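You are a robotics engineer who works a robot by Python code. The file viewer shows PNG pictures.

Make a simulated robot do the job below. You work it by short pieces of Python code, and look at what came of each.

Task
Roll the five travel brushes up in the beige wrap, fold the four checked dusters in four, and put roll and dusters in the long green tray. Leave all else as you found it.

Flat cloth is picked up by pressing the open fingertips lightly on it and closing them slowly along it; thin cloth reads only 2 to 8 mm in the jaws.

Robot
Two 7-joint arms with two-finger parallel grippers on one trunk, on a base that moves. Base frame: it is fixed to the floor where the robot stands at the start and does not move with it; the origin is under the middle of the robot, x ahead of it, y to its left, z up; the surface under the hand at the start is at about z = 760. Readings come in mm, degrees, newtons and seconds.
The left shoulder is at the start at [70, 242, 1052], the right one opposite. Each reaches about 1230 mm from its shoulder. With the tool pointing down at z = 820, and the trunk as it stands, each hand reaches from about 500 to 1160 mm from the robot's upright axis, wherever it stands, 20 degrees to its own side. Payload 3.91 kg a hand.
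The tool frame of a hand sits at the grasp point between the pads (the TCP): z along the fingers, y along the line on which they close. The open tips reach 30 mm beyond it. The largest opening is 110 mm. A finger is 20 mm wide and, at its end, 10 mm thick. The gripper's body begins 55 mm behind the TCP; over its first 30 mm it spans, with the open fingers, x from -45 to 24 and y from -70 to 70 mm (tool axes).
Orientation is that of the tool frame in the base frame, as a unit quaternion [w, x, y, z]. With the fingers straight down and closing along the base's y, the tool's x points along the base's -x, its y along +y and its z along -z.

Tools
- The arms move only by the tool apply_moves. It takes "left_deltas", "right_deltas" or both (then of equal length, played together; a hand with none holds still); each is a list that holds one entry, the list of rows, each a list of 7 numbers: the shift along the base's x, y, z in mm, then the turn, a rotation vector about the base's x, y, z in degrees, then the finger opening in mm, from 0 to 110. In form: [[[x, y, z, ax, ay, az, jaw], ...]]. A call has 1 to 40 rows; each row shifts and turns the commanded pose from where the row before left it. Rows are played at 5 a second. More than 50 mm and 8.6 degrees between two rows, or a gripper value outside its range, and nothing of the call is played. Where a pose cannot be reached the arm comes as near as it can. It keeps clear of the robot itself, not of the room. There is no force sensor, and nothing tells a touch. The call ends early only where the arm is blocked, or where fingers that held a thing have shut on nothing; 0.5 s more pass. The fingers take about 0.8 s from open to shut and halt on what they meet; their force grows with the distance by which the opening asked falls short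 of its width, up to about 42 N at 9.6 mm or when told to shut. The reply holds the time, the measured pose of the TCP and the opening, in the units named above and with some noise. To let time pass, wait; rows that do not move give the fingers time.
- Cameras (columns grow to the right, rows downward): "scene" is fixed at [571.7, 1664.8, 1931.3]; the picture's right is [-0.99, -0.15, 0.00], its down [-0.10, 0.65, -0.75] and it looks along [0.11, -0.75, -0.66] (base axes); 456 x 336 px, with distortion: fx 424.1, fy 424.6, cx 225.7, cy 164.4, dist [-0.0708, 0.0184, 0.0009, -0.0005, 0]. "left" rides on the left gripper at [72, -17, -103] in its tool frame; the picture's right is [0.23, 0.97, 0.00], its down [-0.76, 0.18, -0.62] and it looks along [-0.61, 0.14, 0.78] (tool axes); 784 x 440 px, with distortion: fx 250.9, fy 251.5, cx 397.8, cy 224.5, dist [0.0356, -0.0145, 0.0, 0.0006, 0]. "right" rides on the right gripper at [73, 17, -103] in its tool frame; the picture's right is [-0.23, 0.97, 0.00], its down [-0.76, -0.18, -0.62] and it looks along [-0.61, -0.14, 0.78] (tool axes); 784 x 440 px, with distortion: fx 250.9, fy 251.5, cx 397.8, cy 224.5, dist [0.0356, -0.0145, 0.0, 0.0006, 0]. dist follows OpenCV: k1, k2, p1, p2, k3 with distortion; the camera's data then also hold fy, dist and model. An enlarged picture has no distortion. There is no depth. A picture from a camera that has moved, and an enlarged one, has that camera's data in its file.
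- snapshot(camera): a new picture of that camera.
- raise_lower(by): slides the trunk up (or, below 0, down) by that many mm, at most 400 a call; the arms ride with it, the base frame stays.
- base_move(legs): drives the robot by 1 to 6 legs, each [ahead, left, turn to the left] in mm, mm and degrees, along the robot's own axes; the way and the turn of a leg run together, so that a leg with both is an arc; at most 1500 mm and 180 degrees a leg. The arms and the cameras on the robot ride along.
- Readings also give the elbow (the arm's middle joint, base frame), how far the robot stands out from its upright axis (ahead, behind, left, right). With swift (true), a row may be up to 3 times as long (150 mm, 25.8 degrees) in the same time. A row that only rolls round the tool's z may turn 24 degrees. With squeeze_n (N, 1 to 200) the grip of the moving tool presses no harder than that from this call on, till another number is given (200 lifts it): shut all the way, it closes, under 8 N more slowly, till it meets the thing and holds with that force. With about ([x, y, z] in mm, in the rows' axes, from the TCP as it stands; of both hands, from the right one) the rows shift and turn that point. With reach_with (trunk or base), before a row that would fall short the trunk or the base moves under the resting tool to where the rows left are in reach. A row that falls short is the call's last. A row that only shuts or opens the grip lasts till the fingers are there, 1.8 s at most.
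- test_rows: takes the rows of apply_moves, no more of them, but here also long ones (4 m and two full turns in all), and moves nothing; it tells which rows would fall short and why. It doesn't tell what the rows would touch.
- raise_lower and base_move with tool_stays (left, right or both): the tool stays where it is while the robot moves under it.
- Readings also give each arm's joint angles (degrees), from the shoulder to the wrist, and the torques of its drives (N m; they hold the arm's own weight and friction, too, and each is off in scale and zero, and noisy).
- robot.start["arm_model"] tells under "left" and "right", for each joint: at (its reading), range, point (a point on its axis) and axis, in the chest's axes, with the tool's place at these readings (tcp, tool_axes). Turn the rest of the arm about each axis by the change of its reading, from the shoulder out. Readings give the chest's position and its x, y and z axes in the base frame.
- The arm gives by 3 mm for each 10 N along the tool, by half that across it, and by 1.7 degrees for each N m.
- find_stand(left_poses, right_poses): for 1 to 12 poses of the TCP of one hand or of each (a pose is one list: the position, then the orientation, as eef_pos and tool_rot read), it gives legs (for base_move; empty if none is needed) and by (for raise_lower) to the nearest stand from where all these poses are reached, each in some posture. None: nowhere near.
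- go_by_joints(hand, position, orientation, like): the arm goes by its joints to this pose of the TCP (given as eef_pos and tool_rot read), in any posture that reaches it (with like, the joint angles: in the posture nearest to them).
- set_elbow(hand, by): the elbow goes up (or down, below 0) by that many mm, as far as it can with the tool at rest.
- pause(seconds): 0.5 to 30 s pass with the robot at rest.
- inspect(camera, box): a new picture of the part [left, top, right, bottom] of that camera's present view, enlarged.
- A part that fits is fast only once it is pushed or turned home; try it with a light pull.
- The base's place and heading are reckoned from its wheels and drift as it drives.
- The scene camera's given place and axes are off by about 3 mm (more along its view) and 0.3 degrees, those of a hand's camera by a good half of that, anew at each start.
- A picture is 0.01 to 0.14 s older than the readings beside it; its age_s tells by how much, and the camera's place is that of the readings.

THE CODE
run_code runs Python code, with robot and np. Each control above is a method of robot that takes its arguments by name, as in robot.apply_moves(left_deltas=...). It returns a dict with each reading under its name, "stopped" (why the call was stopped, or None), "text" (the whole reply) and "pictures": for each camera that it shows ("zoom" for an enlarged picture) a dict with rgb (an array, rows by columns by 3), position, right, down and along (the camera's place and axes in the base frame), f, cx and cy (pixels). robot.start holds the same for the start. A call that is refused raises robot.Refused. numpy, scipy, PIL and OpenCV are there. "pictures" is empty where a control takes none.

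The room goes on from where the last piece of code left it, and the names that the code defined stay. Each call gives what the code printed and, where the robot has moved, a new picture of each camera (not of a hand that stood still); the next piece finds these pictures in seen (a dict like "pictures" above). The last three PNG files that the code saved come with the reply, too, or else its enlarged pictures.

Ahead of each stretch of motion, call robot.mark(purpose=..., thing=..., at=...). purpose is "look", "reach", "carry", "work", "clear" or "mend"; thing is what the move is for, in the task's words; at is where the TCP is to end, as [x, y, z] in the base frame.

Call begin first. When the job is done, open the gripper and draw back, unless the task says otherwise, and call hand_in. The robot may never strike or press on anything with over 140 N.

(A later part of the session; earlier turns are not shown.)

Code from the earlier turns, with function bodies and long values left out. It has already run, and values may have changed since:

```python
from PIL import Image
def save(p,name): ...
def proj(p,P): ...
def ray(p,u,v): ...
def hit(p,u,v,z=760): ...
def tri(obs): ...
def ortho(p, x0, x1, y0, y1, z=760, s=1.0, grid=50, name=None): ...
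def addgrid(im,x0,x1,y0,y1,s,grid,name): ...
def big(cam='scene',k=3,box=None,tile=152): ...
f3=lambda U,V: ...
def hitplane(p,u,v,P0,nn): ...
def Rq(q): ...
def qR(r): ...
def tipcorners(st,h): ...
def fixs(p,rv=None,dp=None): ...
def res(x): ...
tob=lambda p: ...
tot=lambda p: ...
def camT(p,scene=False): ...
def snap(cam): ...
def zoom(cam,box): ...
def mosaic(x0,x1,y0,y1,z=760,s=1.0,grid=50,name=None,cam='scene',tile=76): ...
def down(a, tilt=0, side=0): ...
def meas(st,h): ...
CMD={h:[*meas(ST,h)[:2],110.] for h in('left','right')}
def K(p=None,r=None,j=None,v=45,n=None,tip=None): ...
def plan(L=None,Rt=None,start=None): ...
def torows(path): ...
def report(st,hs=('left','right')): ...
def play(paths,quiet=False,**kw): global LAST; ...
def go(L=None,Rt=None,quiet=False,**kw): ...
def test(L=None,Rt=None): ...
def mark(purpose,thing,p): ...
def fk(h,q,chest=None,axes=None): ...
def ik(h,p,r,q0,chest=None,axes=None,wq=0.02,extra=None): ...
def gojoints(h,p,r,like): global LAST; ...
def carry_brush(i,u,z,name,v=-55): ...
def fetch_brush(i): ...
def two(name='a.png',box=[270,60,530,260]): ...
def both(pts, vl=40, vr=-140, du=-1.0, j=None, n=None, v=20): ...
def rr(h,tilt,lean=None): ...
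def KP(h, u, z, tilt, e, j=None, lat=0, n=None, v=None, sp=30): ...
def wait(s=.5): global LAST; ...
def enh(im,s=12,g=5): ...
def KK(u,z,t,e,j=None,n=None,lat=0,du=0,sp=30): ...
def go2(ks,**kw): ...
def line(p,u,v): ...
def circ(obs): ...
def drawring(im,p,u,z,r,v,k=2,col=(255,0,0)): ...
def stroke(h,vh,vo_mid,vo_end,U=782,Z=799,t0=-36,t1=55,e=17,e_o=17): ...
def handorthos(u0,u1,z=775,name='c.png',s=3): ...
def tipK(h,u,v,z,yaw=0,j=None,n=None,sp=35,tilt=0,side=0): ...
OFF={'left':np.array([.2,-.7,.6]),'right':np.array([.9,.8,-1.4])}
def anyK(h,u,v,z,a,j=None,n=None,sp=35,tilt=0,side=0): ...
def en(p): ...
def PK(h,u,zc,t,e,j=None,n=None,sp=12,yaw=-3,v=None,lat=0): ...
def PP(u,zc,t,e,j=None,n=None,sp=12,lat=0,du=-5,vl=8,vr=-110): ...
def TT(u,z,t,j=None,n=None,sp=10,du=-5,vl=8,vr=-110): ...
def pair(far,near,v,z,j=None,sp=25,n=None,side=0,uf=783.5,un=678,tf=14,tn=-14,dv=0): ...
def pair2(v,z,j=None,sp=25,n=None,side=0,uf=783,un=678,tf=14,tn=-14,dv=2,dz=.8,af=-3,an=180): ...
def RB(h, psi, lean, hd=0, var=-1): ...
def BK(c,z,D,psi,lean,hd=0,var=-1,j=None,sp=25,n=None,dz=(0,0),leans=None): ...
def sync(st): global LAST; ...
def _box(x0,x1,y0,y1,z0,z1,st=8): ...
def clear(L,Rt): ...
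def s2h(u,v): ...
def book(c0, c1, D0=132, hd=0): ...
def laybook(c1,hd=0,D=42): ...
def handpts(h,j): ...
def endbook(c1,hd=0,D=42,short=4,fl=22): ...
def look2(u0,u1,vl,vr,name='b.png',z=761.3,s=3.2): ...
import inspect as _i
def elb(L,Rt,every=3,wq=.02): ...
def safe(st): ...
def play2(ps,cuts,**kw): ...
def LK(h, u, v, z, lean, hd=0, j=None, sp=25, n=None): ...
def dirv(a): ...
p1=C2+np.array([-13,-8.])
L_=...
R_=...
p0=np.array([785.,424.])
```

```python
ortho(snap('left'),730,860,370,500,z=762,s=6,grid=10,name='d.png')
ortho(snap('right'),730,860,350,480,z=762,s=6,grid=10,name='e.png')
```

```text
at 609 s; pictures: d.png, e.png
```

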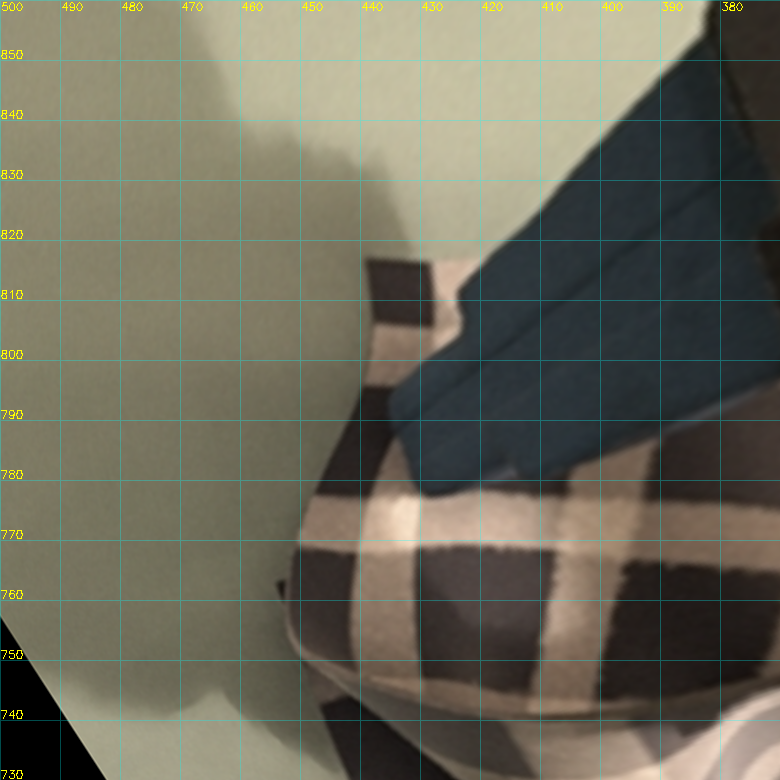

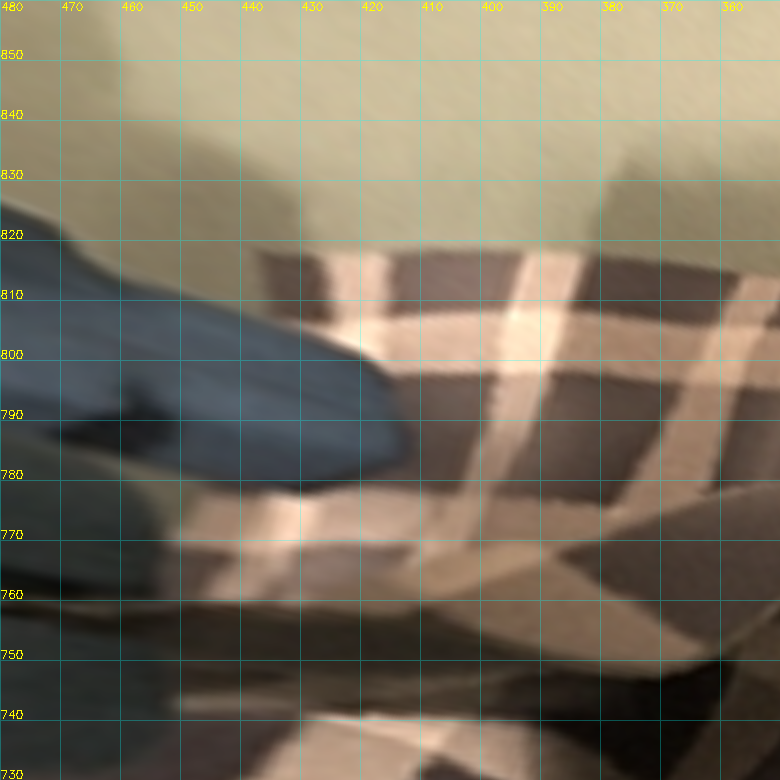

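```python
p0=np.array([805.,411.])
L_=[anyK('left',790,424,770,113,j=6,n=1.5),anyK('left',803,413,776,170,j=36,sp=20),anyK('left',p0[0],p0[1],768,178,j=36,n=1.5),anyK('left',p0[0],p0[1],759.0,178,j=36,n=2)]
test(L_,[K()]); clear(L_,[K()])
```

```text
13 every row is in reach
gap [20, 18, 15, 13, 19, 23, 21, 19, 21, 20, 24, 28, 29, 28]
low [760, 767, 771, 773, 774, 775, 776, 776, 776, 776, 774, 768, 763, 760]
at 609 s; pictures: scene
```

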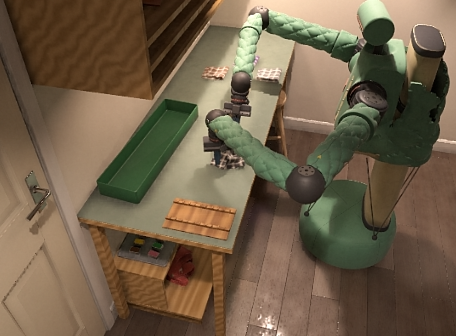

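```python
L_=[anyK('left',797,428,771,113,j=6,n=1.5),anyK('left',814,424,776,150,j=26,sp=20),anyK('left',p0[0]+1,p0[1]+1,768,178,j=36,n=1.5),anyK('left',p0[0],p0[1],759.0,178,j=36,n=2)]
clear(L_,[K()])
mark('mend','black duster',(p0[0],p0[1],789))
st=go(L_)
Image.fromarray(zoom('left',(290,80,520,260))['rgb']).save('c.png')
CMD['left'][2]=34
st=go([K(j=1,n=8)])
Image.fromarray(zoom('left',(290,80,520,260))['rgb']).save('d.png')
```

```text
gap [20, 21, 20, 24, 31, 28, 25, 26, 29, 26, 26, 30, 29, 28]
low [760, 768, 772, 774, 775, 776, 776, 776, 776, 774, 771, 768, 763, 760]
t 612.4 rows 13
left at [805.4 410.4 791.9] err [0.1 1.6 2.4] rot err [-0.2  0.2  0.1] w 34.0 elbow [ 429.  742. 1044.] q [103, 70, -107, 118, 91, -83, 45]
t 615.8 rows 8
left at [805.2 410.7 791.7] err [-0.1  1.9  2.2] rot err [-0.2 -0.2  0.1] w 2.0 elbow [ 428.  742. 1044.] q [103, 70, -107, 118, 91, -83, 45]
at 616 s; pictures: scene, left, c.png, d.png
```

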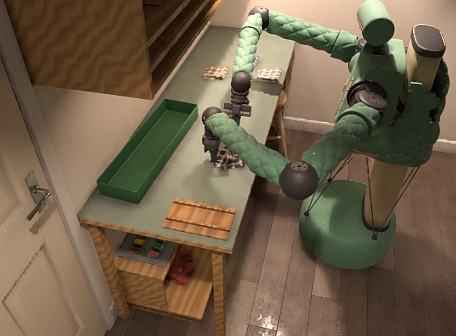

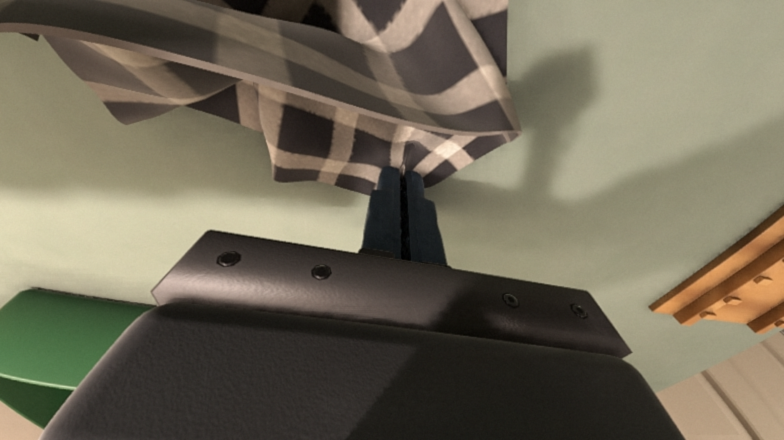

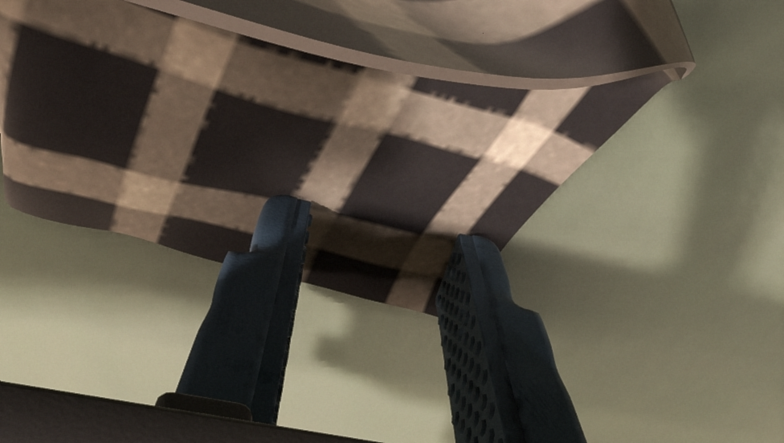

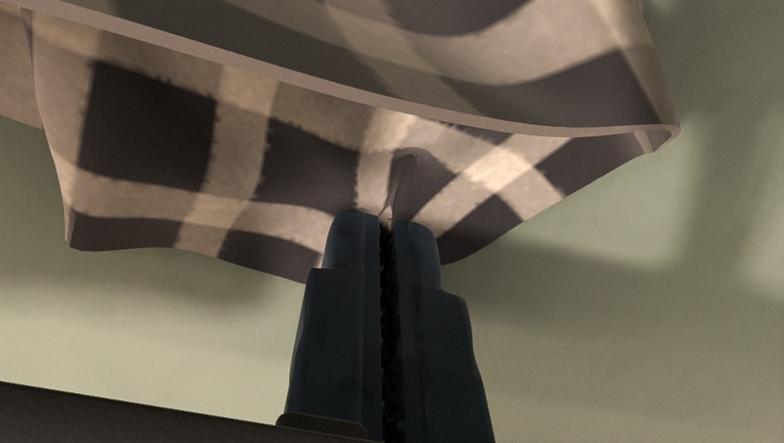

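```python
OFF['left']=np.array([.2,-1.8,.3])
L_=[anyK('left',806,416,790,182,sp=15),anyK('left',825,445,870,205,sp=30,tilt=-10),anyK('left',870,462,950,230,sp=30,tilt=-27),anyK('left',895,465,997,240,sp=22,tilt=-38)]
R_=[anyK('right',742,318,858,-92,sp=15,side=-32),anyK('right',790,268,900,-112,sp=30,side=-18,tilt=-12),anyK('right',865,250,968,-130,sp=30,side=-8,tilt=-27),anyK('right',895,247,1012,-135,sp=22,side=-5,tilt=-38)]
test(L_,R_); clear(L_,R_); elb(L_,R_,every=3)
```

```text
12 every row is in reach
gap [28, 31, 34, 48, 67, 68, 63, 61, 58, 55, 51, 49, 46]
low [760, 772, 788, 807, 830, 854, 875, 893, 911, 929, 949, 971, 989]
left 0 [805. 409. 790.] elbow [ 434.  739. 1042.] wrist [805. 409. 979.] [102, 69, -107, 117, 91, -83, 44] 0.0
left 3 [808. 420. 838.] elbow [ 419.  745. 1052.] wrist [ 800.  421. 1027.] [105, 71, -105, 117, 92, -85, 52] 0.0
left 6 [822. 445. 907.] elbow [ 391.  754. 1060.] wrist [ 785.  446. 1093.] [109, 74, -102, 117, 90, -85, 69] 0.0
left 9 [849. 458. 963.] elbow [ 377.  758. 1064.] wrist [ 772.  460. 1136.] [111, 75, -99, 117, 85, -79, 87] 0.0
left 12 [ 877.  463. 1021.] elbow [ 370.  760. 1068.] wrist [ 760.  463. 1171.] [113, 76, -97, 117, 77, -72, 103] 0.0
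right 0 [740. 311. 873.] elbow [ 755. -290. 1110.] wrist [ 740.  204. 1031.] [102, 10, -99, 107, 95, -46, 6] 0.0
right 3 [747. 293. 892.] elbow [ 746. -292. 1147.] wrist [ 736.  201. 1058.] [106, 10, -100, 107, 95, -50, 16] 0.0
right 6 [789. 257. 933.] elbow [ 722. -286. 1219.] wrist [ 745.  201. 1110.] [114, 9, -103, 105, 95, -60, 33] 0.0
right 9 [840. 247. 982.] elbow [ 698. -267. 1270.] wrist [ 762.  216. 1152.] [120, 7, -106, 101, 92, -65, 44] 0.0
right 12 [ 877.  244. 1036.] elbow [ 671. -244. 1314.] wrist [ 760.  231. 1185.] [126, 4, -109, 98, 84, -68, 54] 0.0
at 616 s; pictures: scene
```

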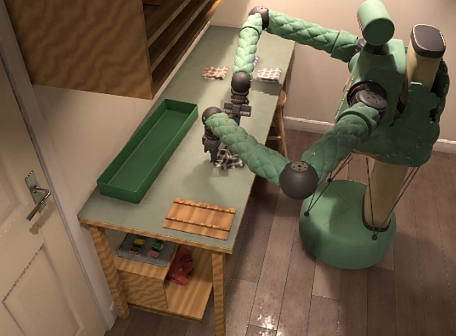

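```python
mark('mend','black duster',(877,463,1021))
st=play2(plan(L_,R_),[7])
Image.fromarray(zoom('scene',(160,80,270,175))['rgb']).save('e.png')
```

```text
t 618.3 rows 7
left at [829.3 452.6 926.4] err [-0.5  2.3  0.4] rot err [-0.1  0.2 -0.2] w 2.0 elbow [ 378.  758. 1064.] q [112, 75, -102, 118, 89, -83, 75]
right at [805.2 253.2 948.1] err [-0.1  0.9 -0.3] rot err [-0.1  0.   0. ] w 2.0 elbow [ 710. -286. 1244.] q [117, 9, -104, 105, 94, -61, 38]
t 619.9 rows 5
left at [ 876.6  465.3 1021.3] err [-0.1  2.1  0.4] rot err [-0.1  0.4 -0. ] w 2.0 elbow [ 366.  761. 1069.] q [113, 76, -96, 118, 77, -74, 103]
right at [ 876.8  245.7 1035.5] err [ 0.   1.5 -0.4] rot err [ 0.   0.4 -0.1] w 2.0 elbow [ 666. -249. 1322.] q [127, 5, -108, 100, 85, -68, 55]
at 620 s; pictures: scene, right, left, e.png
```

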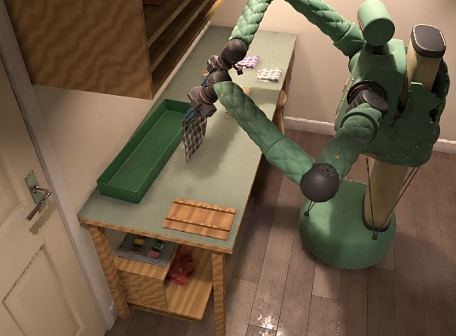

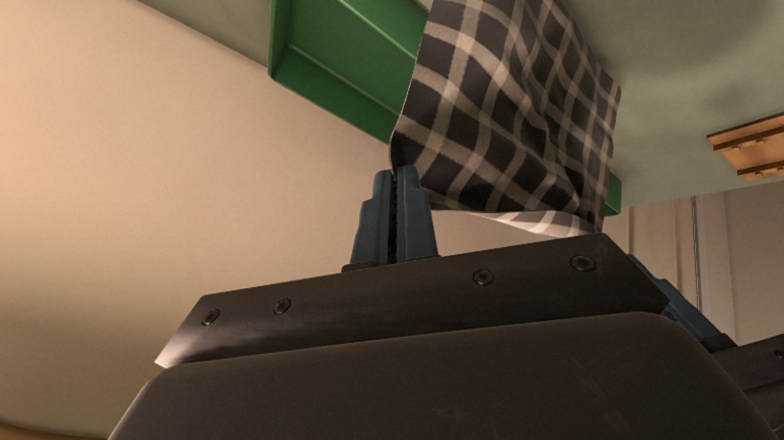

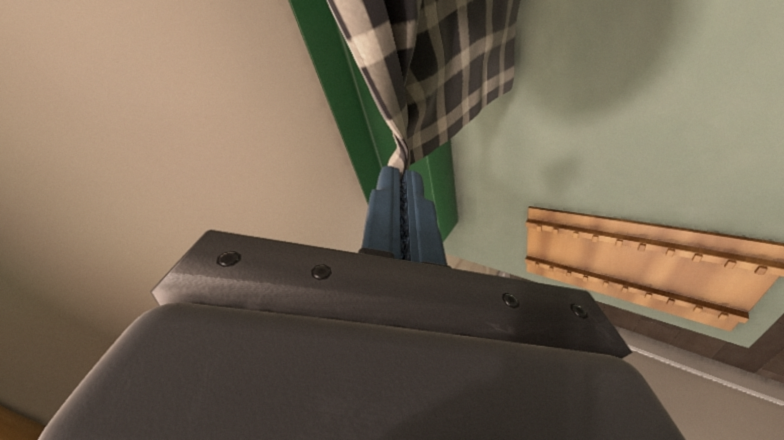

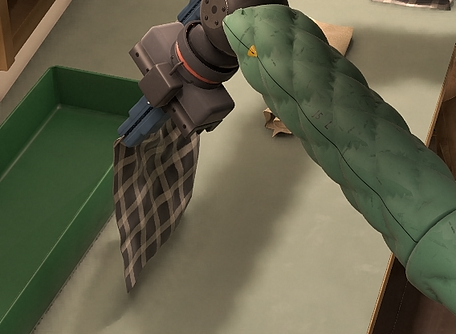

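```python
zs=zoom('scene',(160,100,230,175)); Image.fromarray(zs['rgb']).resize((912,668),Image.LANCZOS).save('e.png')
pr=snap('right'); pl=snap('left')
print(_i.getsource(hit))
def ray(p,px):
    P=hit(p,px,760.); return p['position'],(P-p['position'])/np.linalg.norm(P-p['position'])
def tri(obs):
    A=np.zeros((3,3));b=np.zeros(3)
    for p,px in obs:
        o,d=ray(p,px); M=np.eye(3)-np.outer(d,d); A+=M;b+=M@o
    return np.linalg.solve(A,b)
print(tri([(pr,(621,91)),(pl,(513,92))]))
Image.fromarray(zoom('left',(300,0,560,190))['rgb']).save('c.png')
Image.fromarray(zoom('right',(370,0,660,250))['rgb']).save('d.png')
```

```text
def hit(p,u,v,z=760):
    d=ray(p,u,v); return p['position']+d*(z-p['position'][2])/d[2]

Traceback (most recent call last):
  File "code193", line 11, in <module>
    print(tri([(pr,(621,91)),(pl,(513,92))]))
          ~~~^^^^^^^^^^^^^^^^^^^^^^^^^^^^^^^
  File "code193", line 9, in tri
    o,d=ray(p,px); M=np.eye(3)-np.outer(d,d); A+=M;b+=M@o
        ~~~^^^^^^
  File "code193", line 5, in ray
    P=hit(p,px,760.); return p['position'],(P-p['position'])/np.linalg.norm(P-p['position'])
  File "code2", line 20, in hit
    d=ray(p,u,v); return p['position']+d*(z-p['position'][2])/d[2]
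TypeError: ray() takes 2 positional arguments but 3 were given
at 622 s; pictures: e.png
```

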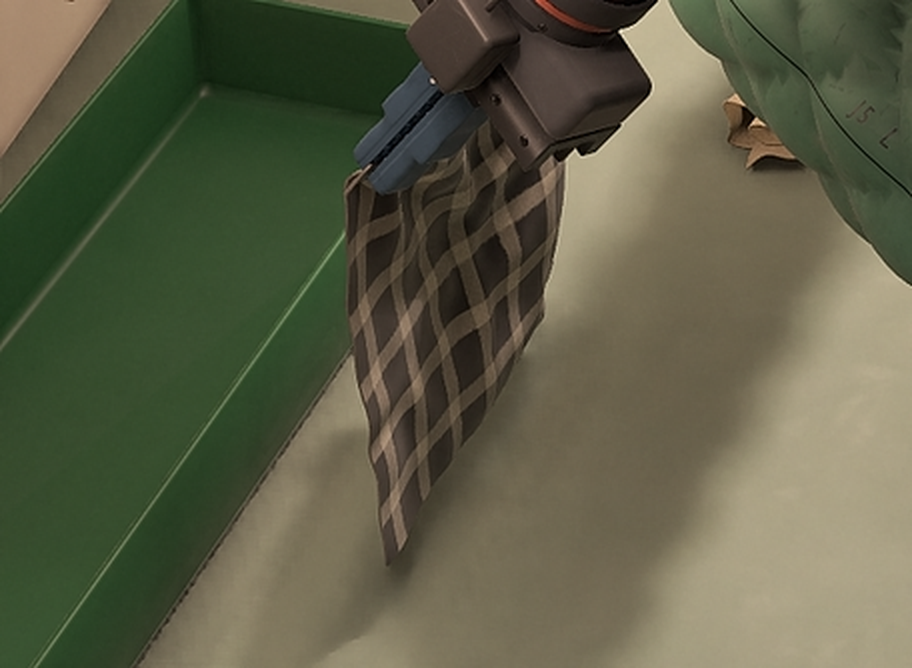

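```python
import linecache
src=''.join(linecache.getlines('code2')); i0=src.find('def ray'); i1=src.find('def hit'); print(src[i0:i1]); exec(src[i0:i1])
def tri3(obs):
    A=np.zeros((3,3));b=np.zeros(3)
    for p,px in obs:
        o=p['position']; d=ray(p,*px); d=d/np.linalg.norm(d); M=np.eye(3)-np.outer(d,d); A+=M;b+=M@o
    return np.linalg.solve(A,b)
print(tri3([(pr,(621,91)),(pl,(513,92)),(zs,(194,283))]))
Image.fromarray(zoom('left',(300,0,560,190))['rgb']).save('c.png')
Image.fromarray(zoom('right',(370,0,660,250))['rgb']).save('d.png')
```

```text
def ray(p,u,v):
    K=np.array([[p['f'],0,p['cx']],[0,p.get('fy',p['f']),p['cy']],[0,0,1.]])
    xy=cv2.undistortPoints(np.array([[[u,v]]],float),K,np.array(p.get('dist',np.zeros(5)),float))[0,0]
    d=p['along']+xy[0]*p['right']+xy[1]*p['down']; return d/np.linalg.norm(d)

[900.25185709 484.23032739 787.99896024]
at 622 s; pictures: c.png, d.png
```

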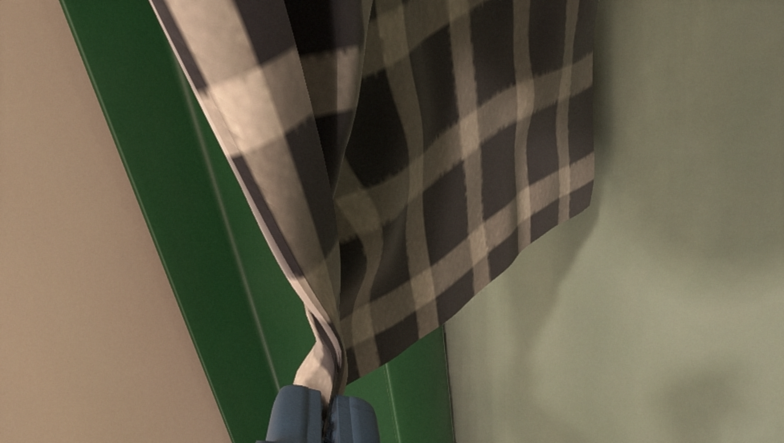

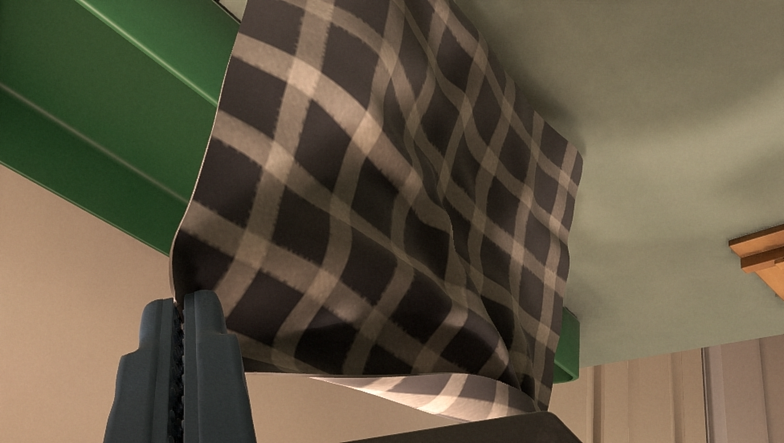

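```python
tabl=[(916,992,-38,240,15),(909,970,-38,240,12),(868,943,-38,242,22),(800,890,-33,246,25),(730,828,-20,250,25),(678,790,-6,254,18),(680,766,0,255,10)]
tabr=[(916,1005,-38,-135,15),(909,983,-38,-135,12),(866,954,-38,-135,22),(796,899,-35,-135,25),(724,834,-28,-135,25),(670,790,-22,-135,18),(668,772,-20,-135,10)]
L_=[anyK('left',u,465,z,a,sp=s,tilt=t) for u,z,t,a,s in tabl]; R_=[anyK('right',u,246,z,a,sp=s,tilt=t,side=-6) for u,z,t,a,s in tabr]
test(L_,R_); clear(L_,R_); elb(L_,R_,every=5)
```

```text
20 every row is in reach
gap [46, 48, 48, 48, 48, 47, 47, 46, 46, 47, 48, 50, 52, 55, 57, 60, 62, 65, 67, 69, 71]
low [989, 986, 980, 968, 957, 946, 935, 922, 908, 893, 878, 862, 846, 831, 819, 810, 799, 789, 780, 773, 766]
left 0 [ 877.  463. 1021.] elbow [ 371.  760. 1067.] wrist [ 760.  463. 1171.] [113, 76, -97, 117, 77, -73, 103] 0.0
left 5 [870. 463. 979.] elbow [ 360.  765. 1054.] wrist [ 753.  463. 1128.] [110, 77, -98, 119, 74, -70, 106] 0.0
left 10 [778. 463. 911.] elbow [ 293.  780. 1025.] wrist [ 678.  463. 1072.] [108, 85, -100, 129, 73, -72, 113] 0.0
left 15 [699. 463. 842.] elbow [ 266.  783. 1012.] wrist [ 650.  463. 1025.] [106, 88, -103, 133, 81, -81, 116] 0.0
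left 20 [680. 463. 796.] elbow [ 294.  780. 1014.] wrist [680. 463. 986.] [103, 85, -106, 130, 89, -87, 119] 0.0
right 0 [ 877.  244. 1036.] elbow [ 670. -244. 1316.] wrist [ 760.  231. 1185.] [126, 4, -109, 99, 85, -68, 54] 0.0
right 5 [869. 243. 990.] elbow [ 681. -242. 1300.] wrist [ 752.  227. 1139.] [124, 4, -111, 101, 81, -66, 59] 0.0
right 10 [773. 243. 919.] elbow [ 687. -225. 1289.] wrist [ 666.  226. 1075.] [123, 3, -111, 112, 78, -67, 71] 0.0
right 15 [686. 242. 843.] elbow [ 706. -203. 1253.] wrist [ 604.  225. 1013.] [118, 0, -111, 118, 79, -66, 78] 0.0
right 20 [658. 242. 800.] elbow [ 721. -195. 1221.] wrist [593. 224. 978.] [115, -1, -112, 119, 80, -64, 79] 0.0
at 622 s; pictures: scene
```

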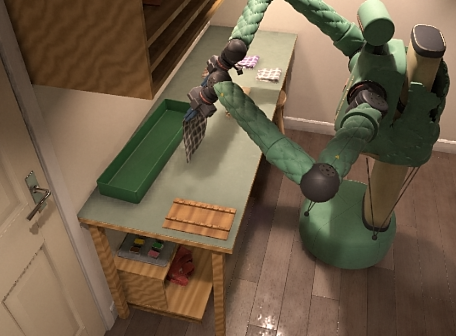

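```python
mark('mend','black duster',(680,463,796))
st=go(L_,R_); safe(st)
Image.fromarray(zoom('scene',(175,115,275,190))['rgb']).resize((912,668),Image.LANCZOS).save('e.png')
Image.fromarray(zoom('left',(280,40,560,250))['rgb']).save('c.png')
Image.fromarray(zoom('right',(260,40,540,250))['rgb']).save('d.png')
```

```text
t 626.4 rows 20
left at [679.6 464.9 801.1] err [-0.6  1.7  4.8] rot err [-0.2  0.  -0.1] w 2.0 elbow [ 288.  781. 1014.] q [102, 86, -104, 131, 89, -88, 119]
right at [657.7 243.1 800.1] err [-0.2  0.7 -0.2] rot err [0.3 0.1 0.1] w 2.0 elbow [ 720. -198. 1225.] q [115, 0, -111, 120, 80, -64, 80]
at 627 s; pictures: scene, right, left, e.png, c.png, d.png
```

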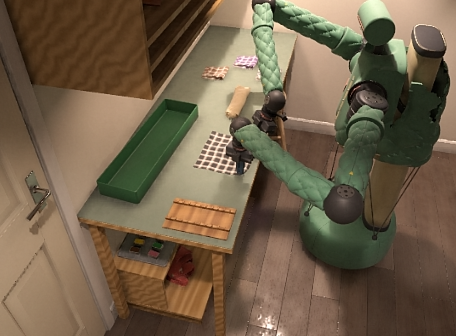

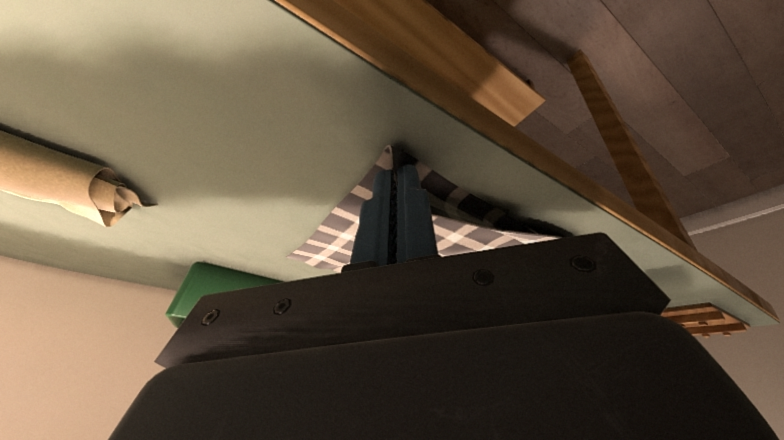

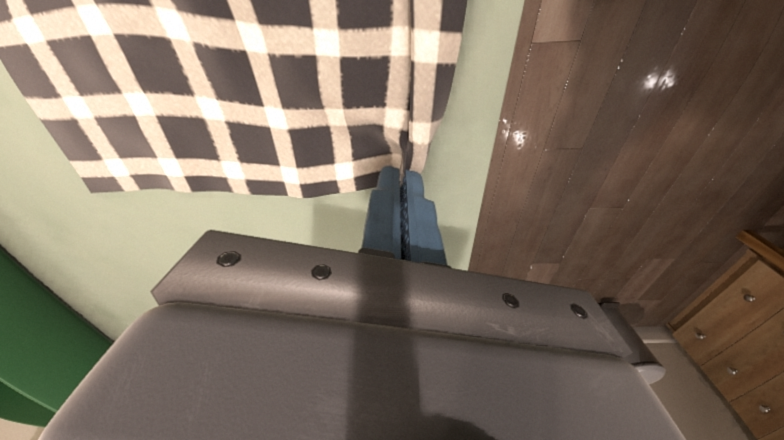

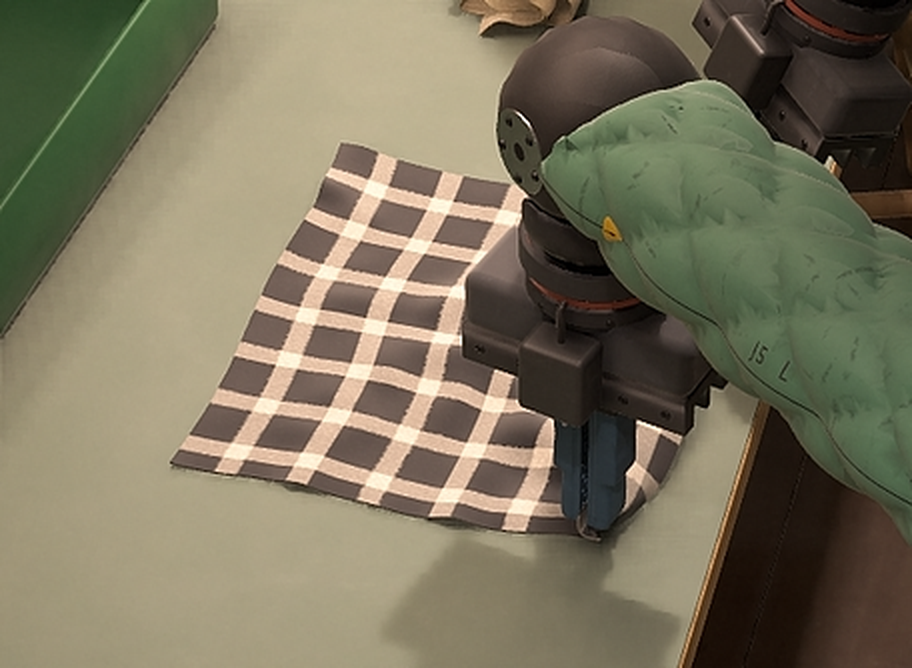

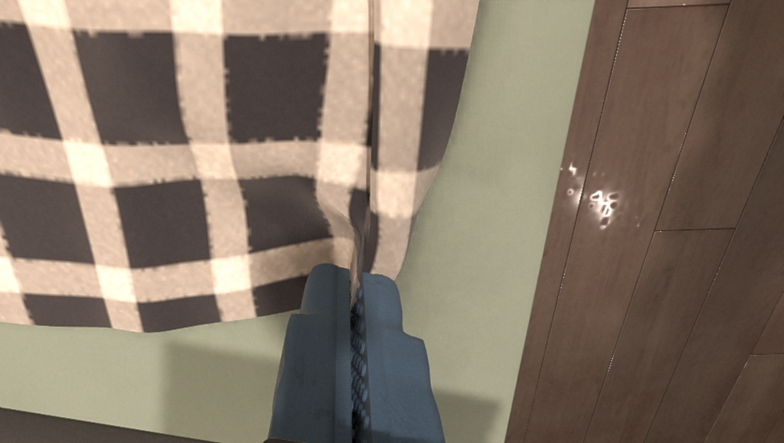

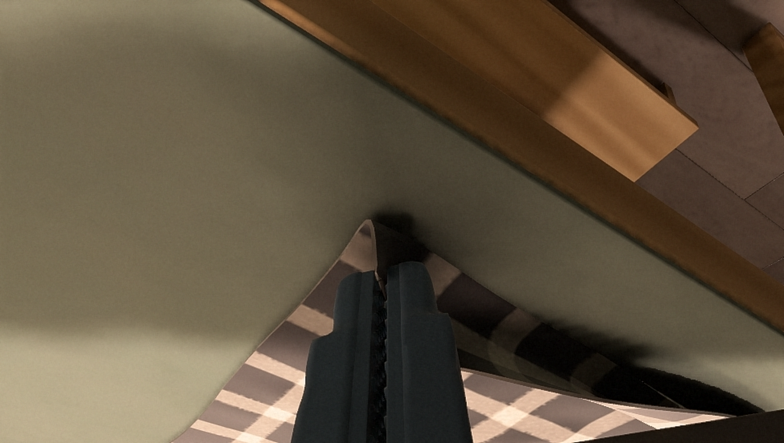

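```python
L_=[anyK('left',677,465,772,255,j=26,n=3),anyK('left',668,466,790,250,j=36,sp=12),anyK('left',700,470,850,200,j=36,sp=30)]
R_=[anyK('right',664,243,773,-135,j=18,n=3,tilt=-20,side=-6),anyK('right',652,234,790,-132,j=26,sp=12,tilt=-18,side=-6),anyK('right',700,240,850,-105,j=36,sp=30,tilt=-5)]
test(L_,R_); clear(L_,R_)
mark('clear','black duster',(700,470,880))
st=go(L_,R_); safe(st)
ortho(snap('left'),620,950,200,520,z=762,s=2.8,grid=20,name='c.png')
ortho(snap('right'),620,950,200,520,z=762,s=2.8,grid=20,name='d.png')
Image.fromarray(zoom('scene',(185,115,275,190))['rgb']).resize((912,668),Image.LANCZOS).save('e.png')
```

```text
12 every row is in reach
gap [71, 72, 74, 75, 80, 85, 87, 85, 82, 82, 86, 93, 100]
low [766, 767, 767, 767, 772, 783, 793, 803, 813, 824, 833, 841, 848]
t 629.5 rows 12
left at [699.  470.6 881.1] err [-1.2  2.4  0.8] rot err [-0.1  0.1 -0.1] w 35.4 elbow [ 303.  778. 1030.] q [109, 84, -101, 128, 96, -95, 63]
right at [697.2 240.8 880. ] err [-0.4  1.5 -0.2] rot err [-0.1  0.1  0.1] w 36.0 elbow [ 723. -241. 1222.] q [114, 4, -104, 110, 104, -72, 27]
at 630 s; pictures: scene, right, left, c.png, d.png, e.png
```

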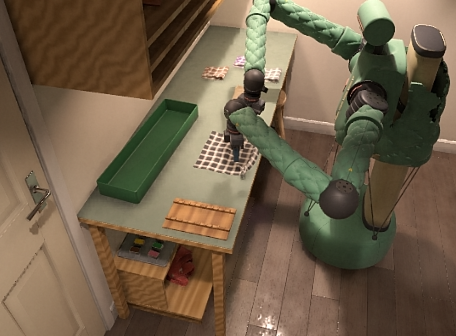

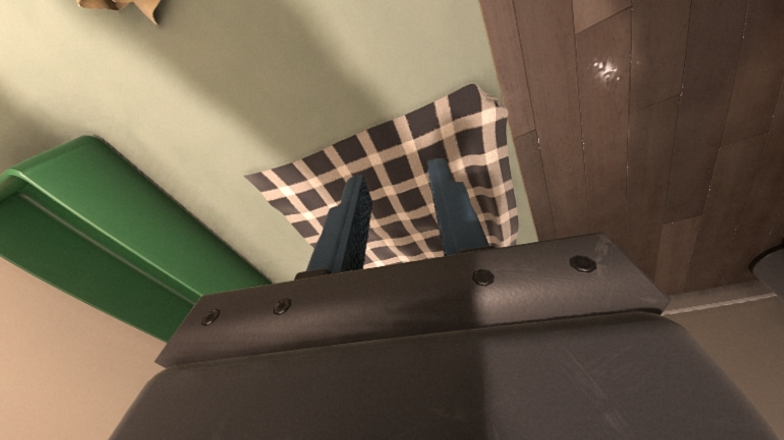

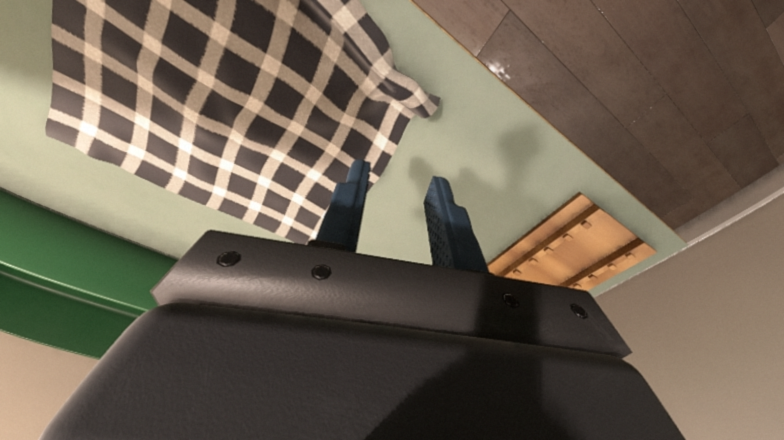

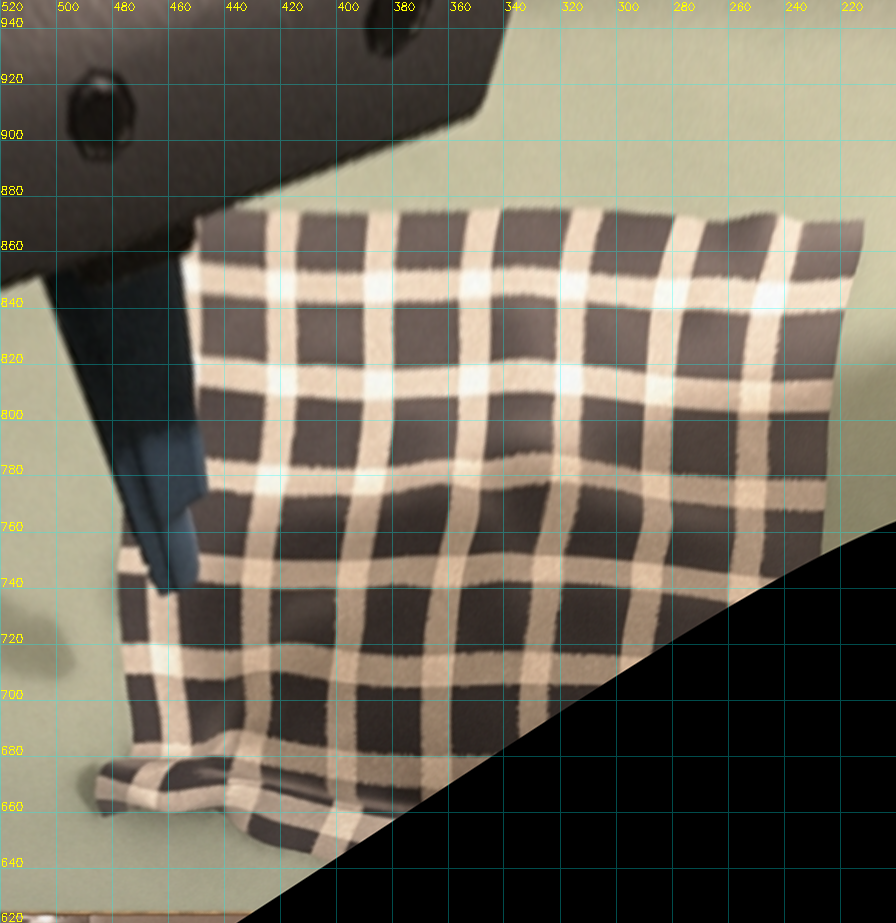

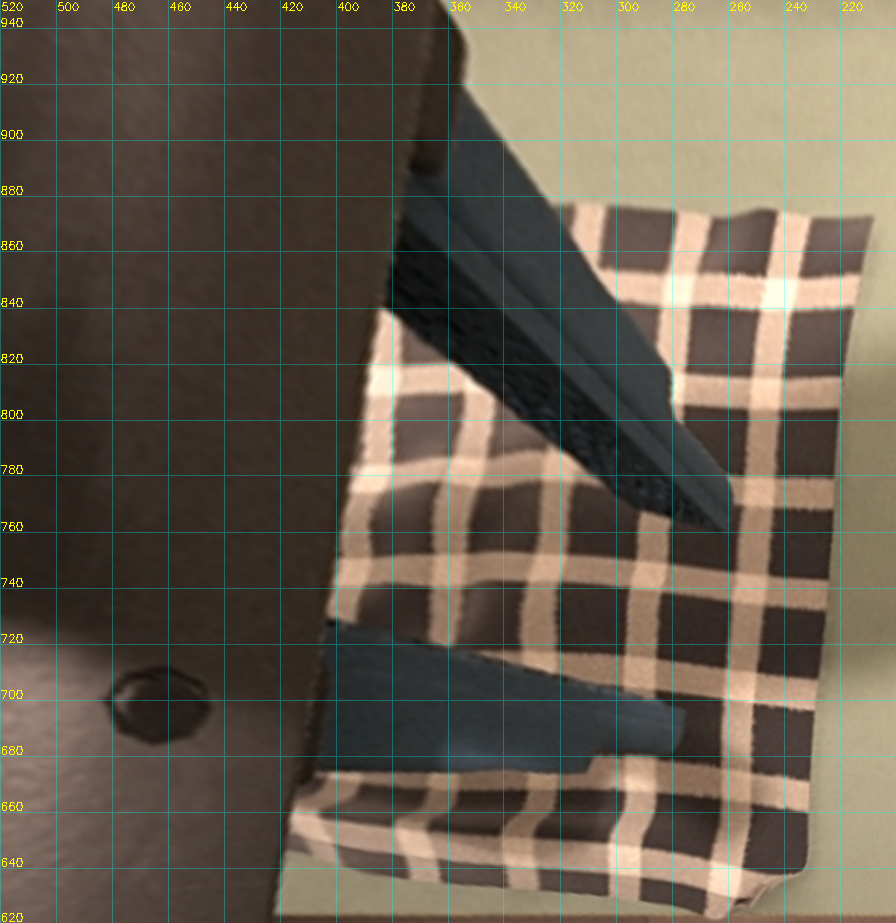

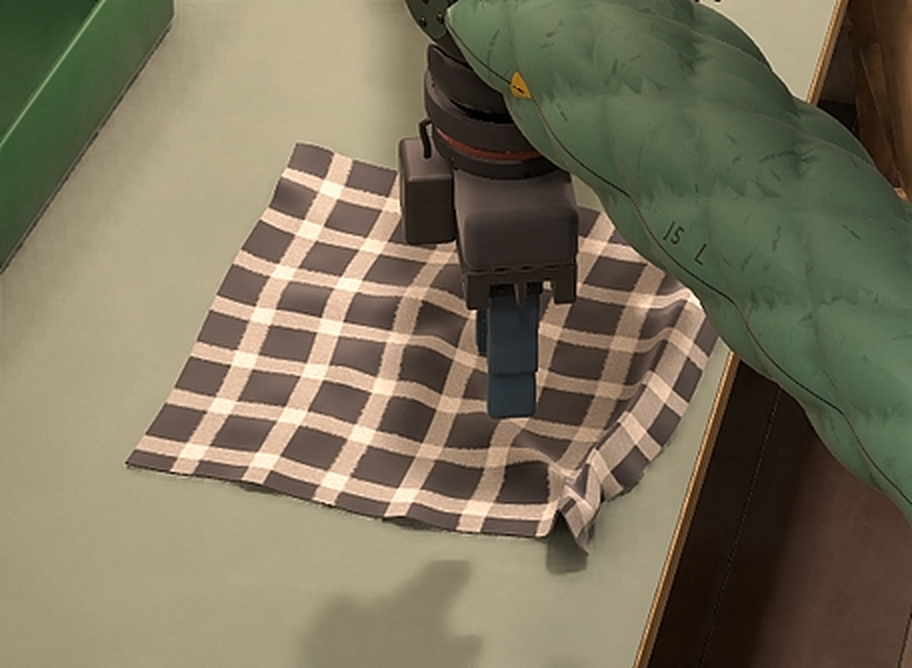

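```python
Image.fromarray(zoom('left',(330,20,470,140))['rgb']).resize((1176,664),Image.LANCZOS).save('c.png')
Image.fromarray(zoom('scene',(225,150,260,180))['rgb']).resize((912,668),Image.LANCZOS).save('e.png')
Image.fromarray(zoom('right',(440,70,540,160))['rgb']).save('d.png')
```

```text
at 630 s; pictures: c.png, e.png, d.png
```

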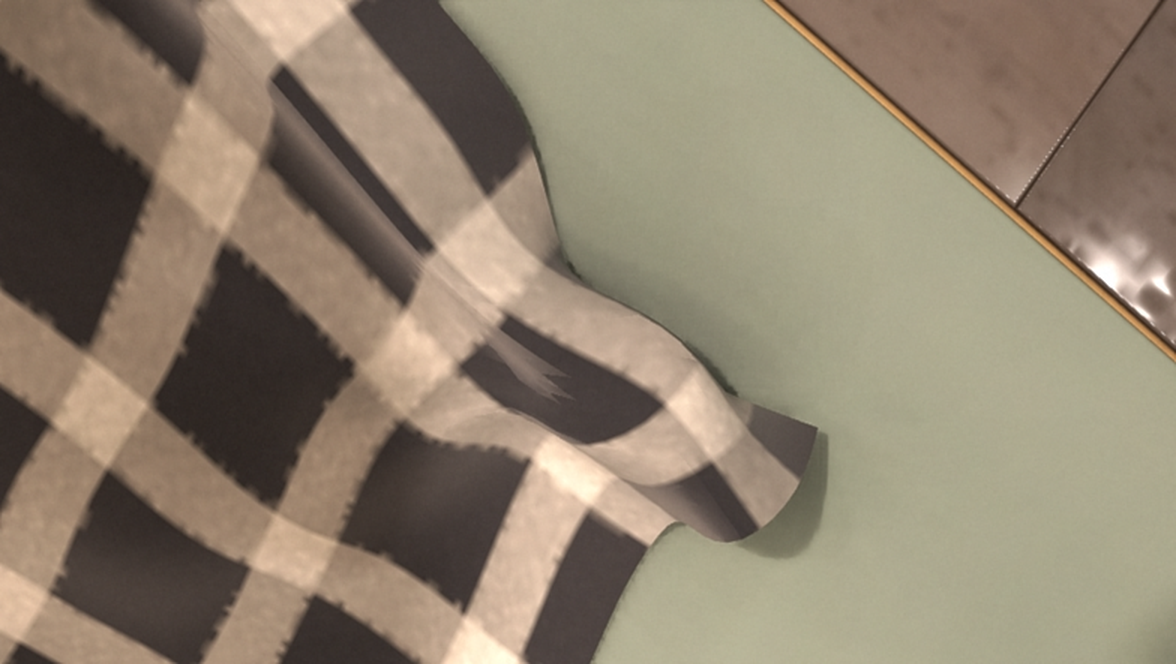

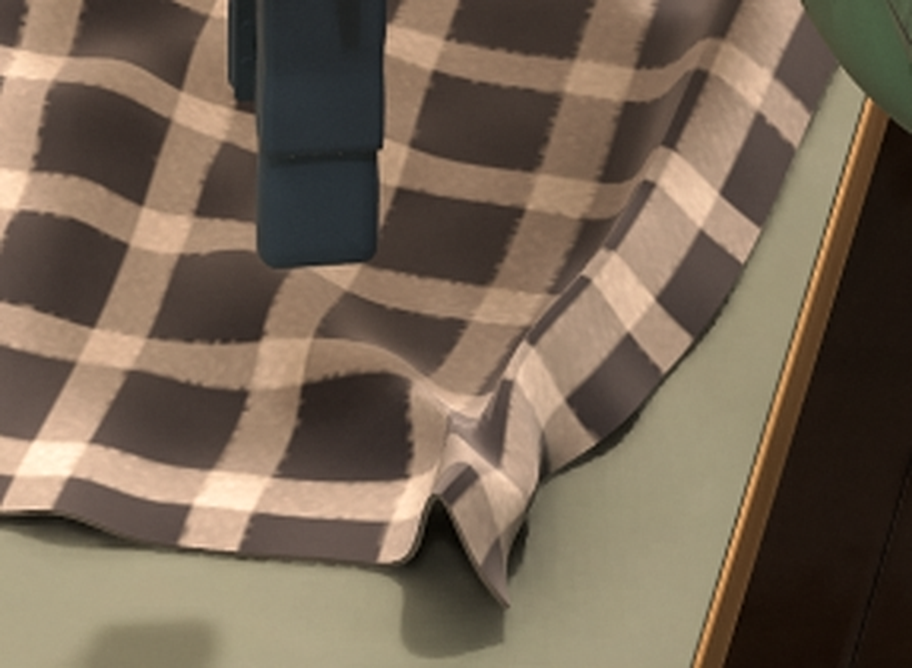

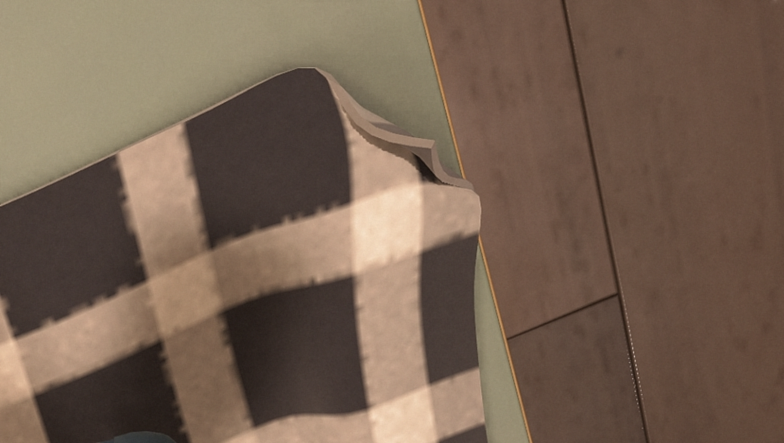

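```python
L_=[anyK('left',680,432,800,110,j=30,sp=25),anyK('left',673,422,778,90,j=30,sp=14),anyK('left',673,422,759.6,90,j=30,sp=9)]
R_=[anyK('right',735,250,820,-92,j=36,sp=25),anyK('right',742,255,805,-90,j=36,sp=14),K()]
test(L_,R_); clear(L_,R_)
mark('mend','black duster',(673,422,790))
st=go(L_,R_); safe(st)
st=go([anyK('left',677,422,759.6,90,j=54,n=5),anyK('left',680,422,785,90,j=54,sp=13)])
Image.fromarray(snap('left')['rgb']).save('c.png')
Image.fromarray(zoom('scene',(205,135,275,185))['rgb']).resize((912,668),Image.LANCZOS).save('e.png')
```

```text
17 every row is in reach
gap [100, 95, 91, 90, 88, 79, 71, 65, 60, 61, 64, 64, 67, 67, 62, 58, 58, 58]
low [848, 846, 845, 842, 838, 835, 831, 827, 822, 818, 812, 807, 802, 795, 786, 778, 768, 760]
t 633.2 rows 17
left at [672.9 422.7 791.7] err [-0.3  2.5  1.8] rot err [-0.1  0.1 -0.1] w 29.6 elbow [ 317.  776. 1017.] q [101, 83, -104, 134, 88, -87, -40]
right at [741.3 255.8 835.4] err [-0.9  1.5  0.1] rot err [-0.3  0.3 -0.4] w 36.0 elbow [ 743. -231. 1164.] q [108, 3, -105, 102, 105, -74, 6]
t 640.3 rows 7
left at [679.4 422.5 815.6] err [-0.8  2.3  0.3] rot err [ 0.  -0.2 -0.3] w 53.7 elbow [ 320.  776. 1026.] q [105, 82, -106, 133, 91, -88, -40]
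at 640 s; pictures: scene, right, left, c.png, e.png
```

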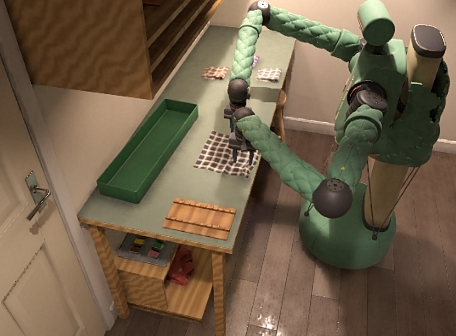

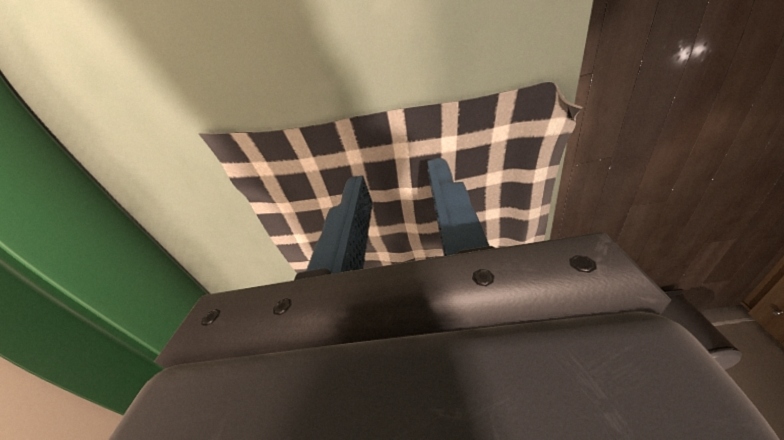

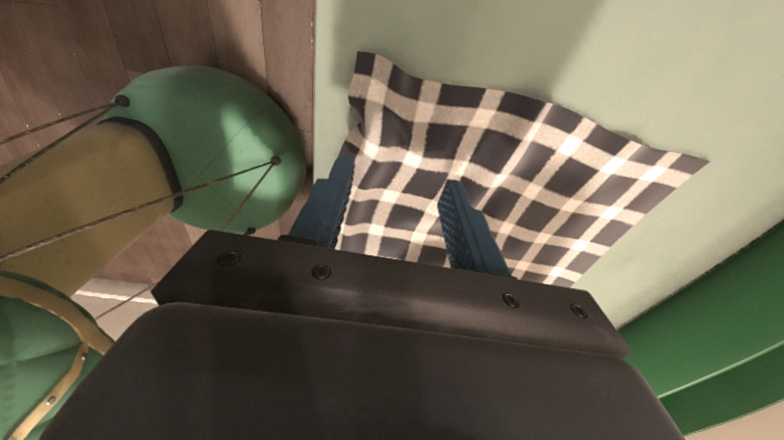

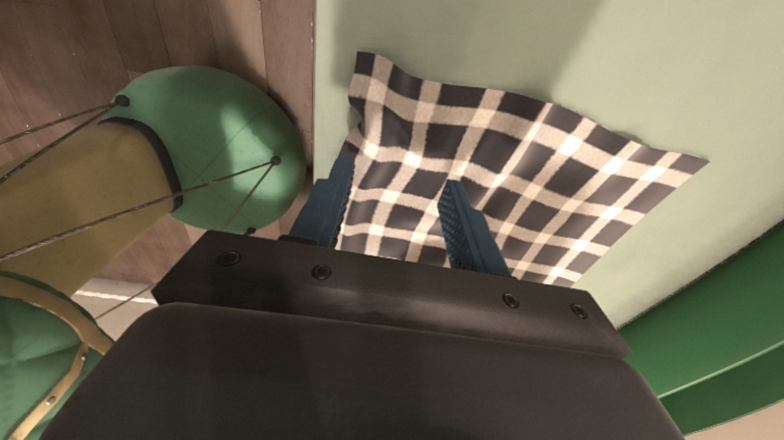

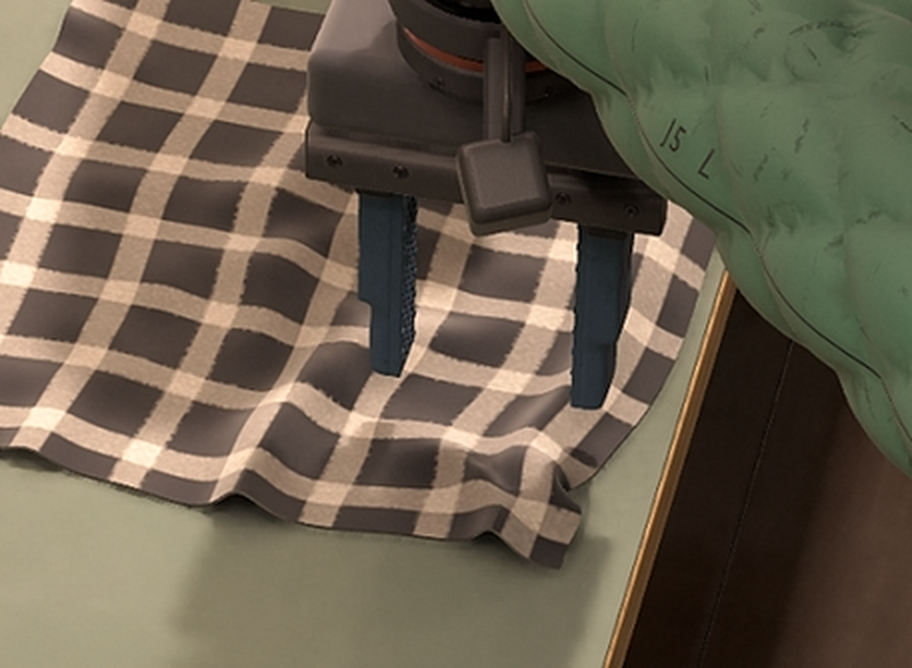

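```python
OFF['left']=np.array([.5,-2.2,.2]); OFF['right']=np.array([.7,-1.3,.2])
ck=np.array([750.,351.])
mark('reach','black duster',(750,415,825))
st=go2([BK(ck,795,129,0,0,0,j=36,sp=22)]); safe(st)
a1=ortho(snap('left'),610,900,355,505,z=762,s=3,grid=10); b1=ortho(snap('right'),610,900,195,345,z=762,s=3,grid=10)
Image.fromarray(np.hstack([a1,b1])).save('b.png')
```

```text
t 641.6 rows 4
left at [750.  416.1 825.9] err [-0.5  2.8  0.7] rot err [-0.2  0.2 -0.2] w 35.7 elbow [ 382.  759. 1039.] q [104, 75, -103, 125, 92, -88, -42]
right at [750.7 286.5 825. ] err [-0.   1.3 -0.2] rot err [-0.3  0.3 -0.4] w 36.0 elbow [ 745. -202. 1151.] q [106, 0, -104, 98, 105, -74, 5]
at 642 s; pictures: scene, right, left, b.png
```

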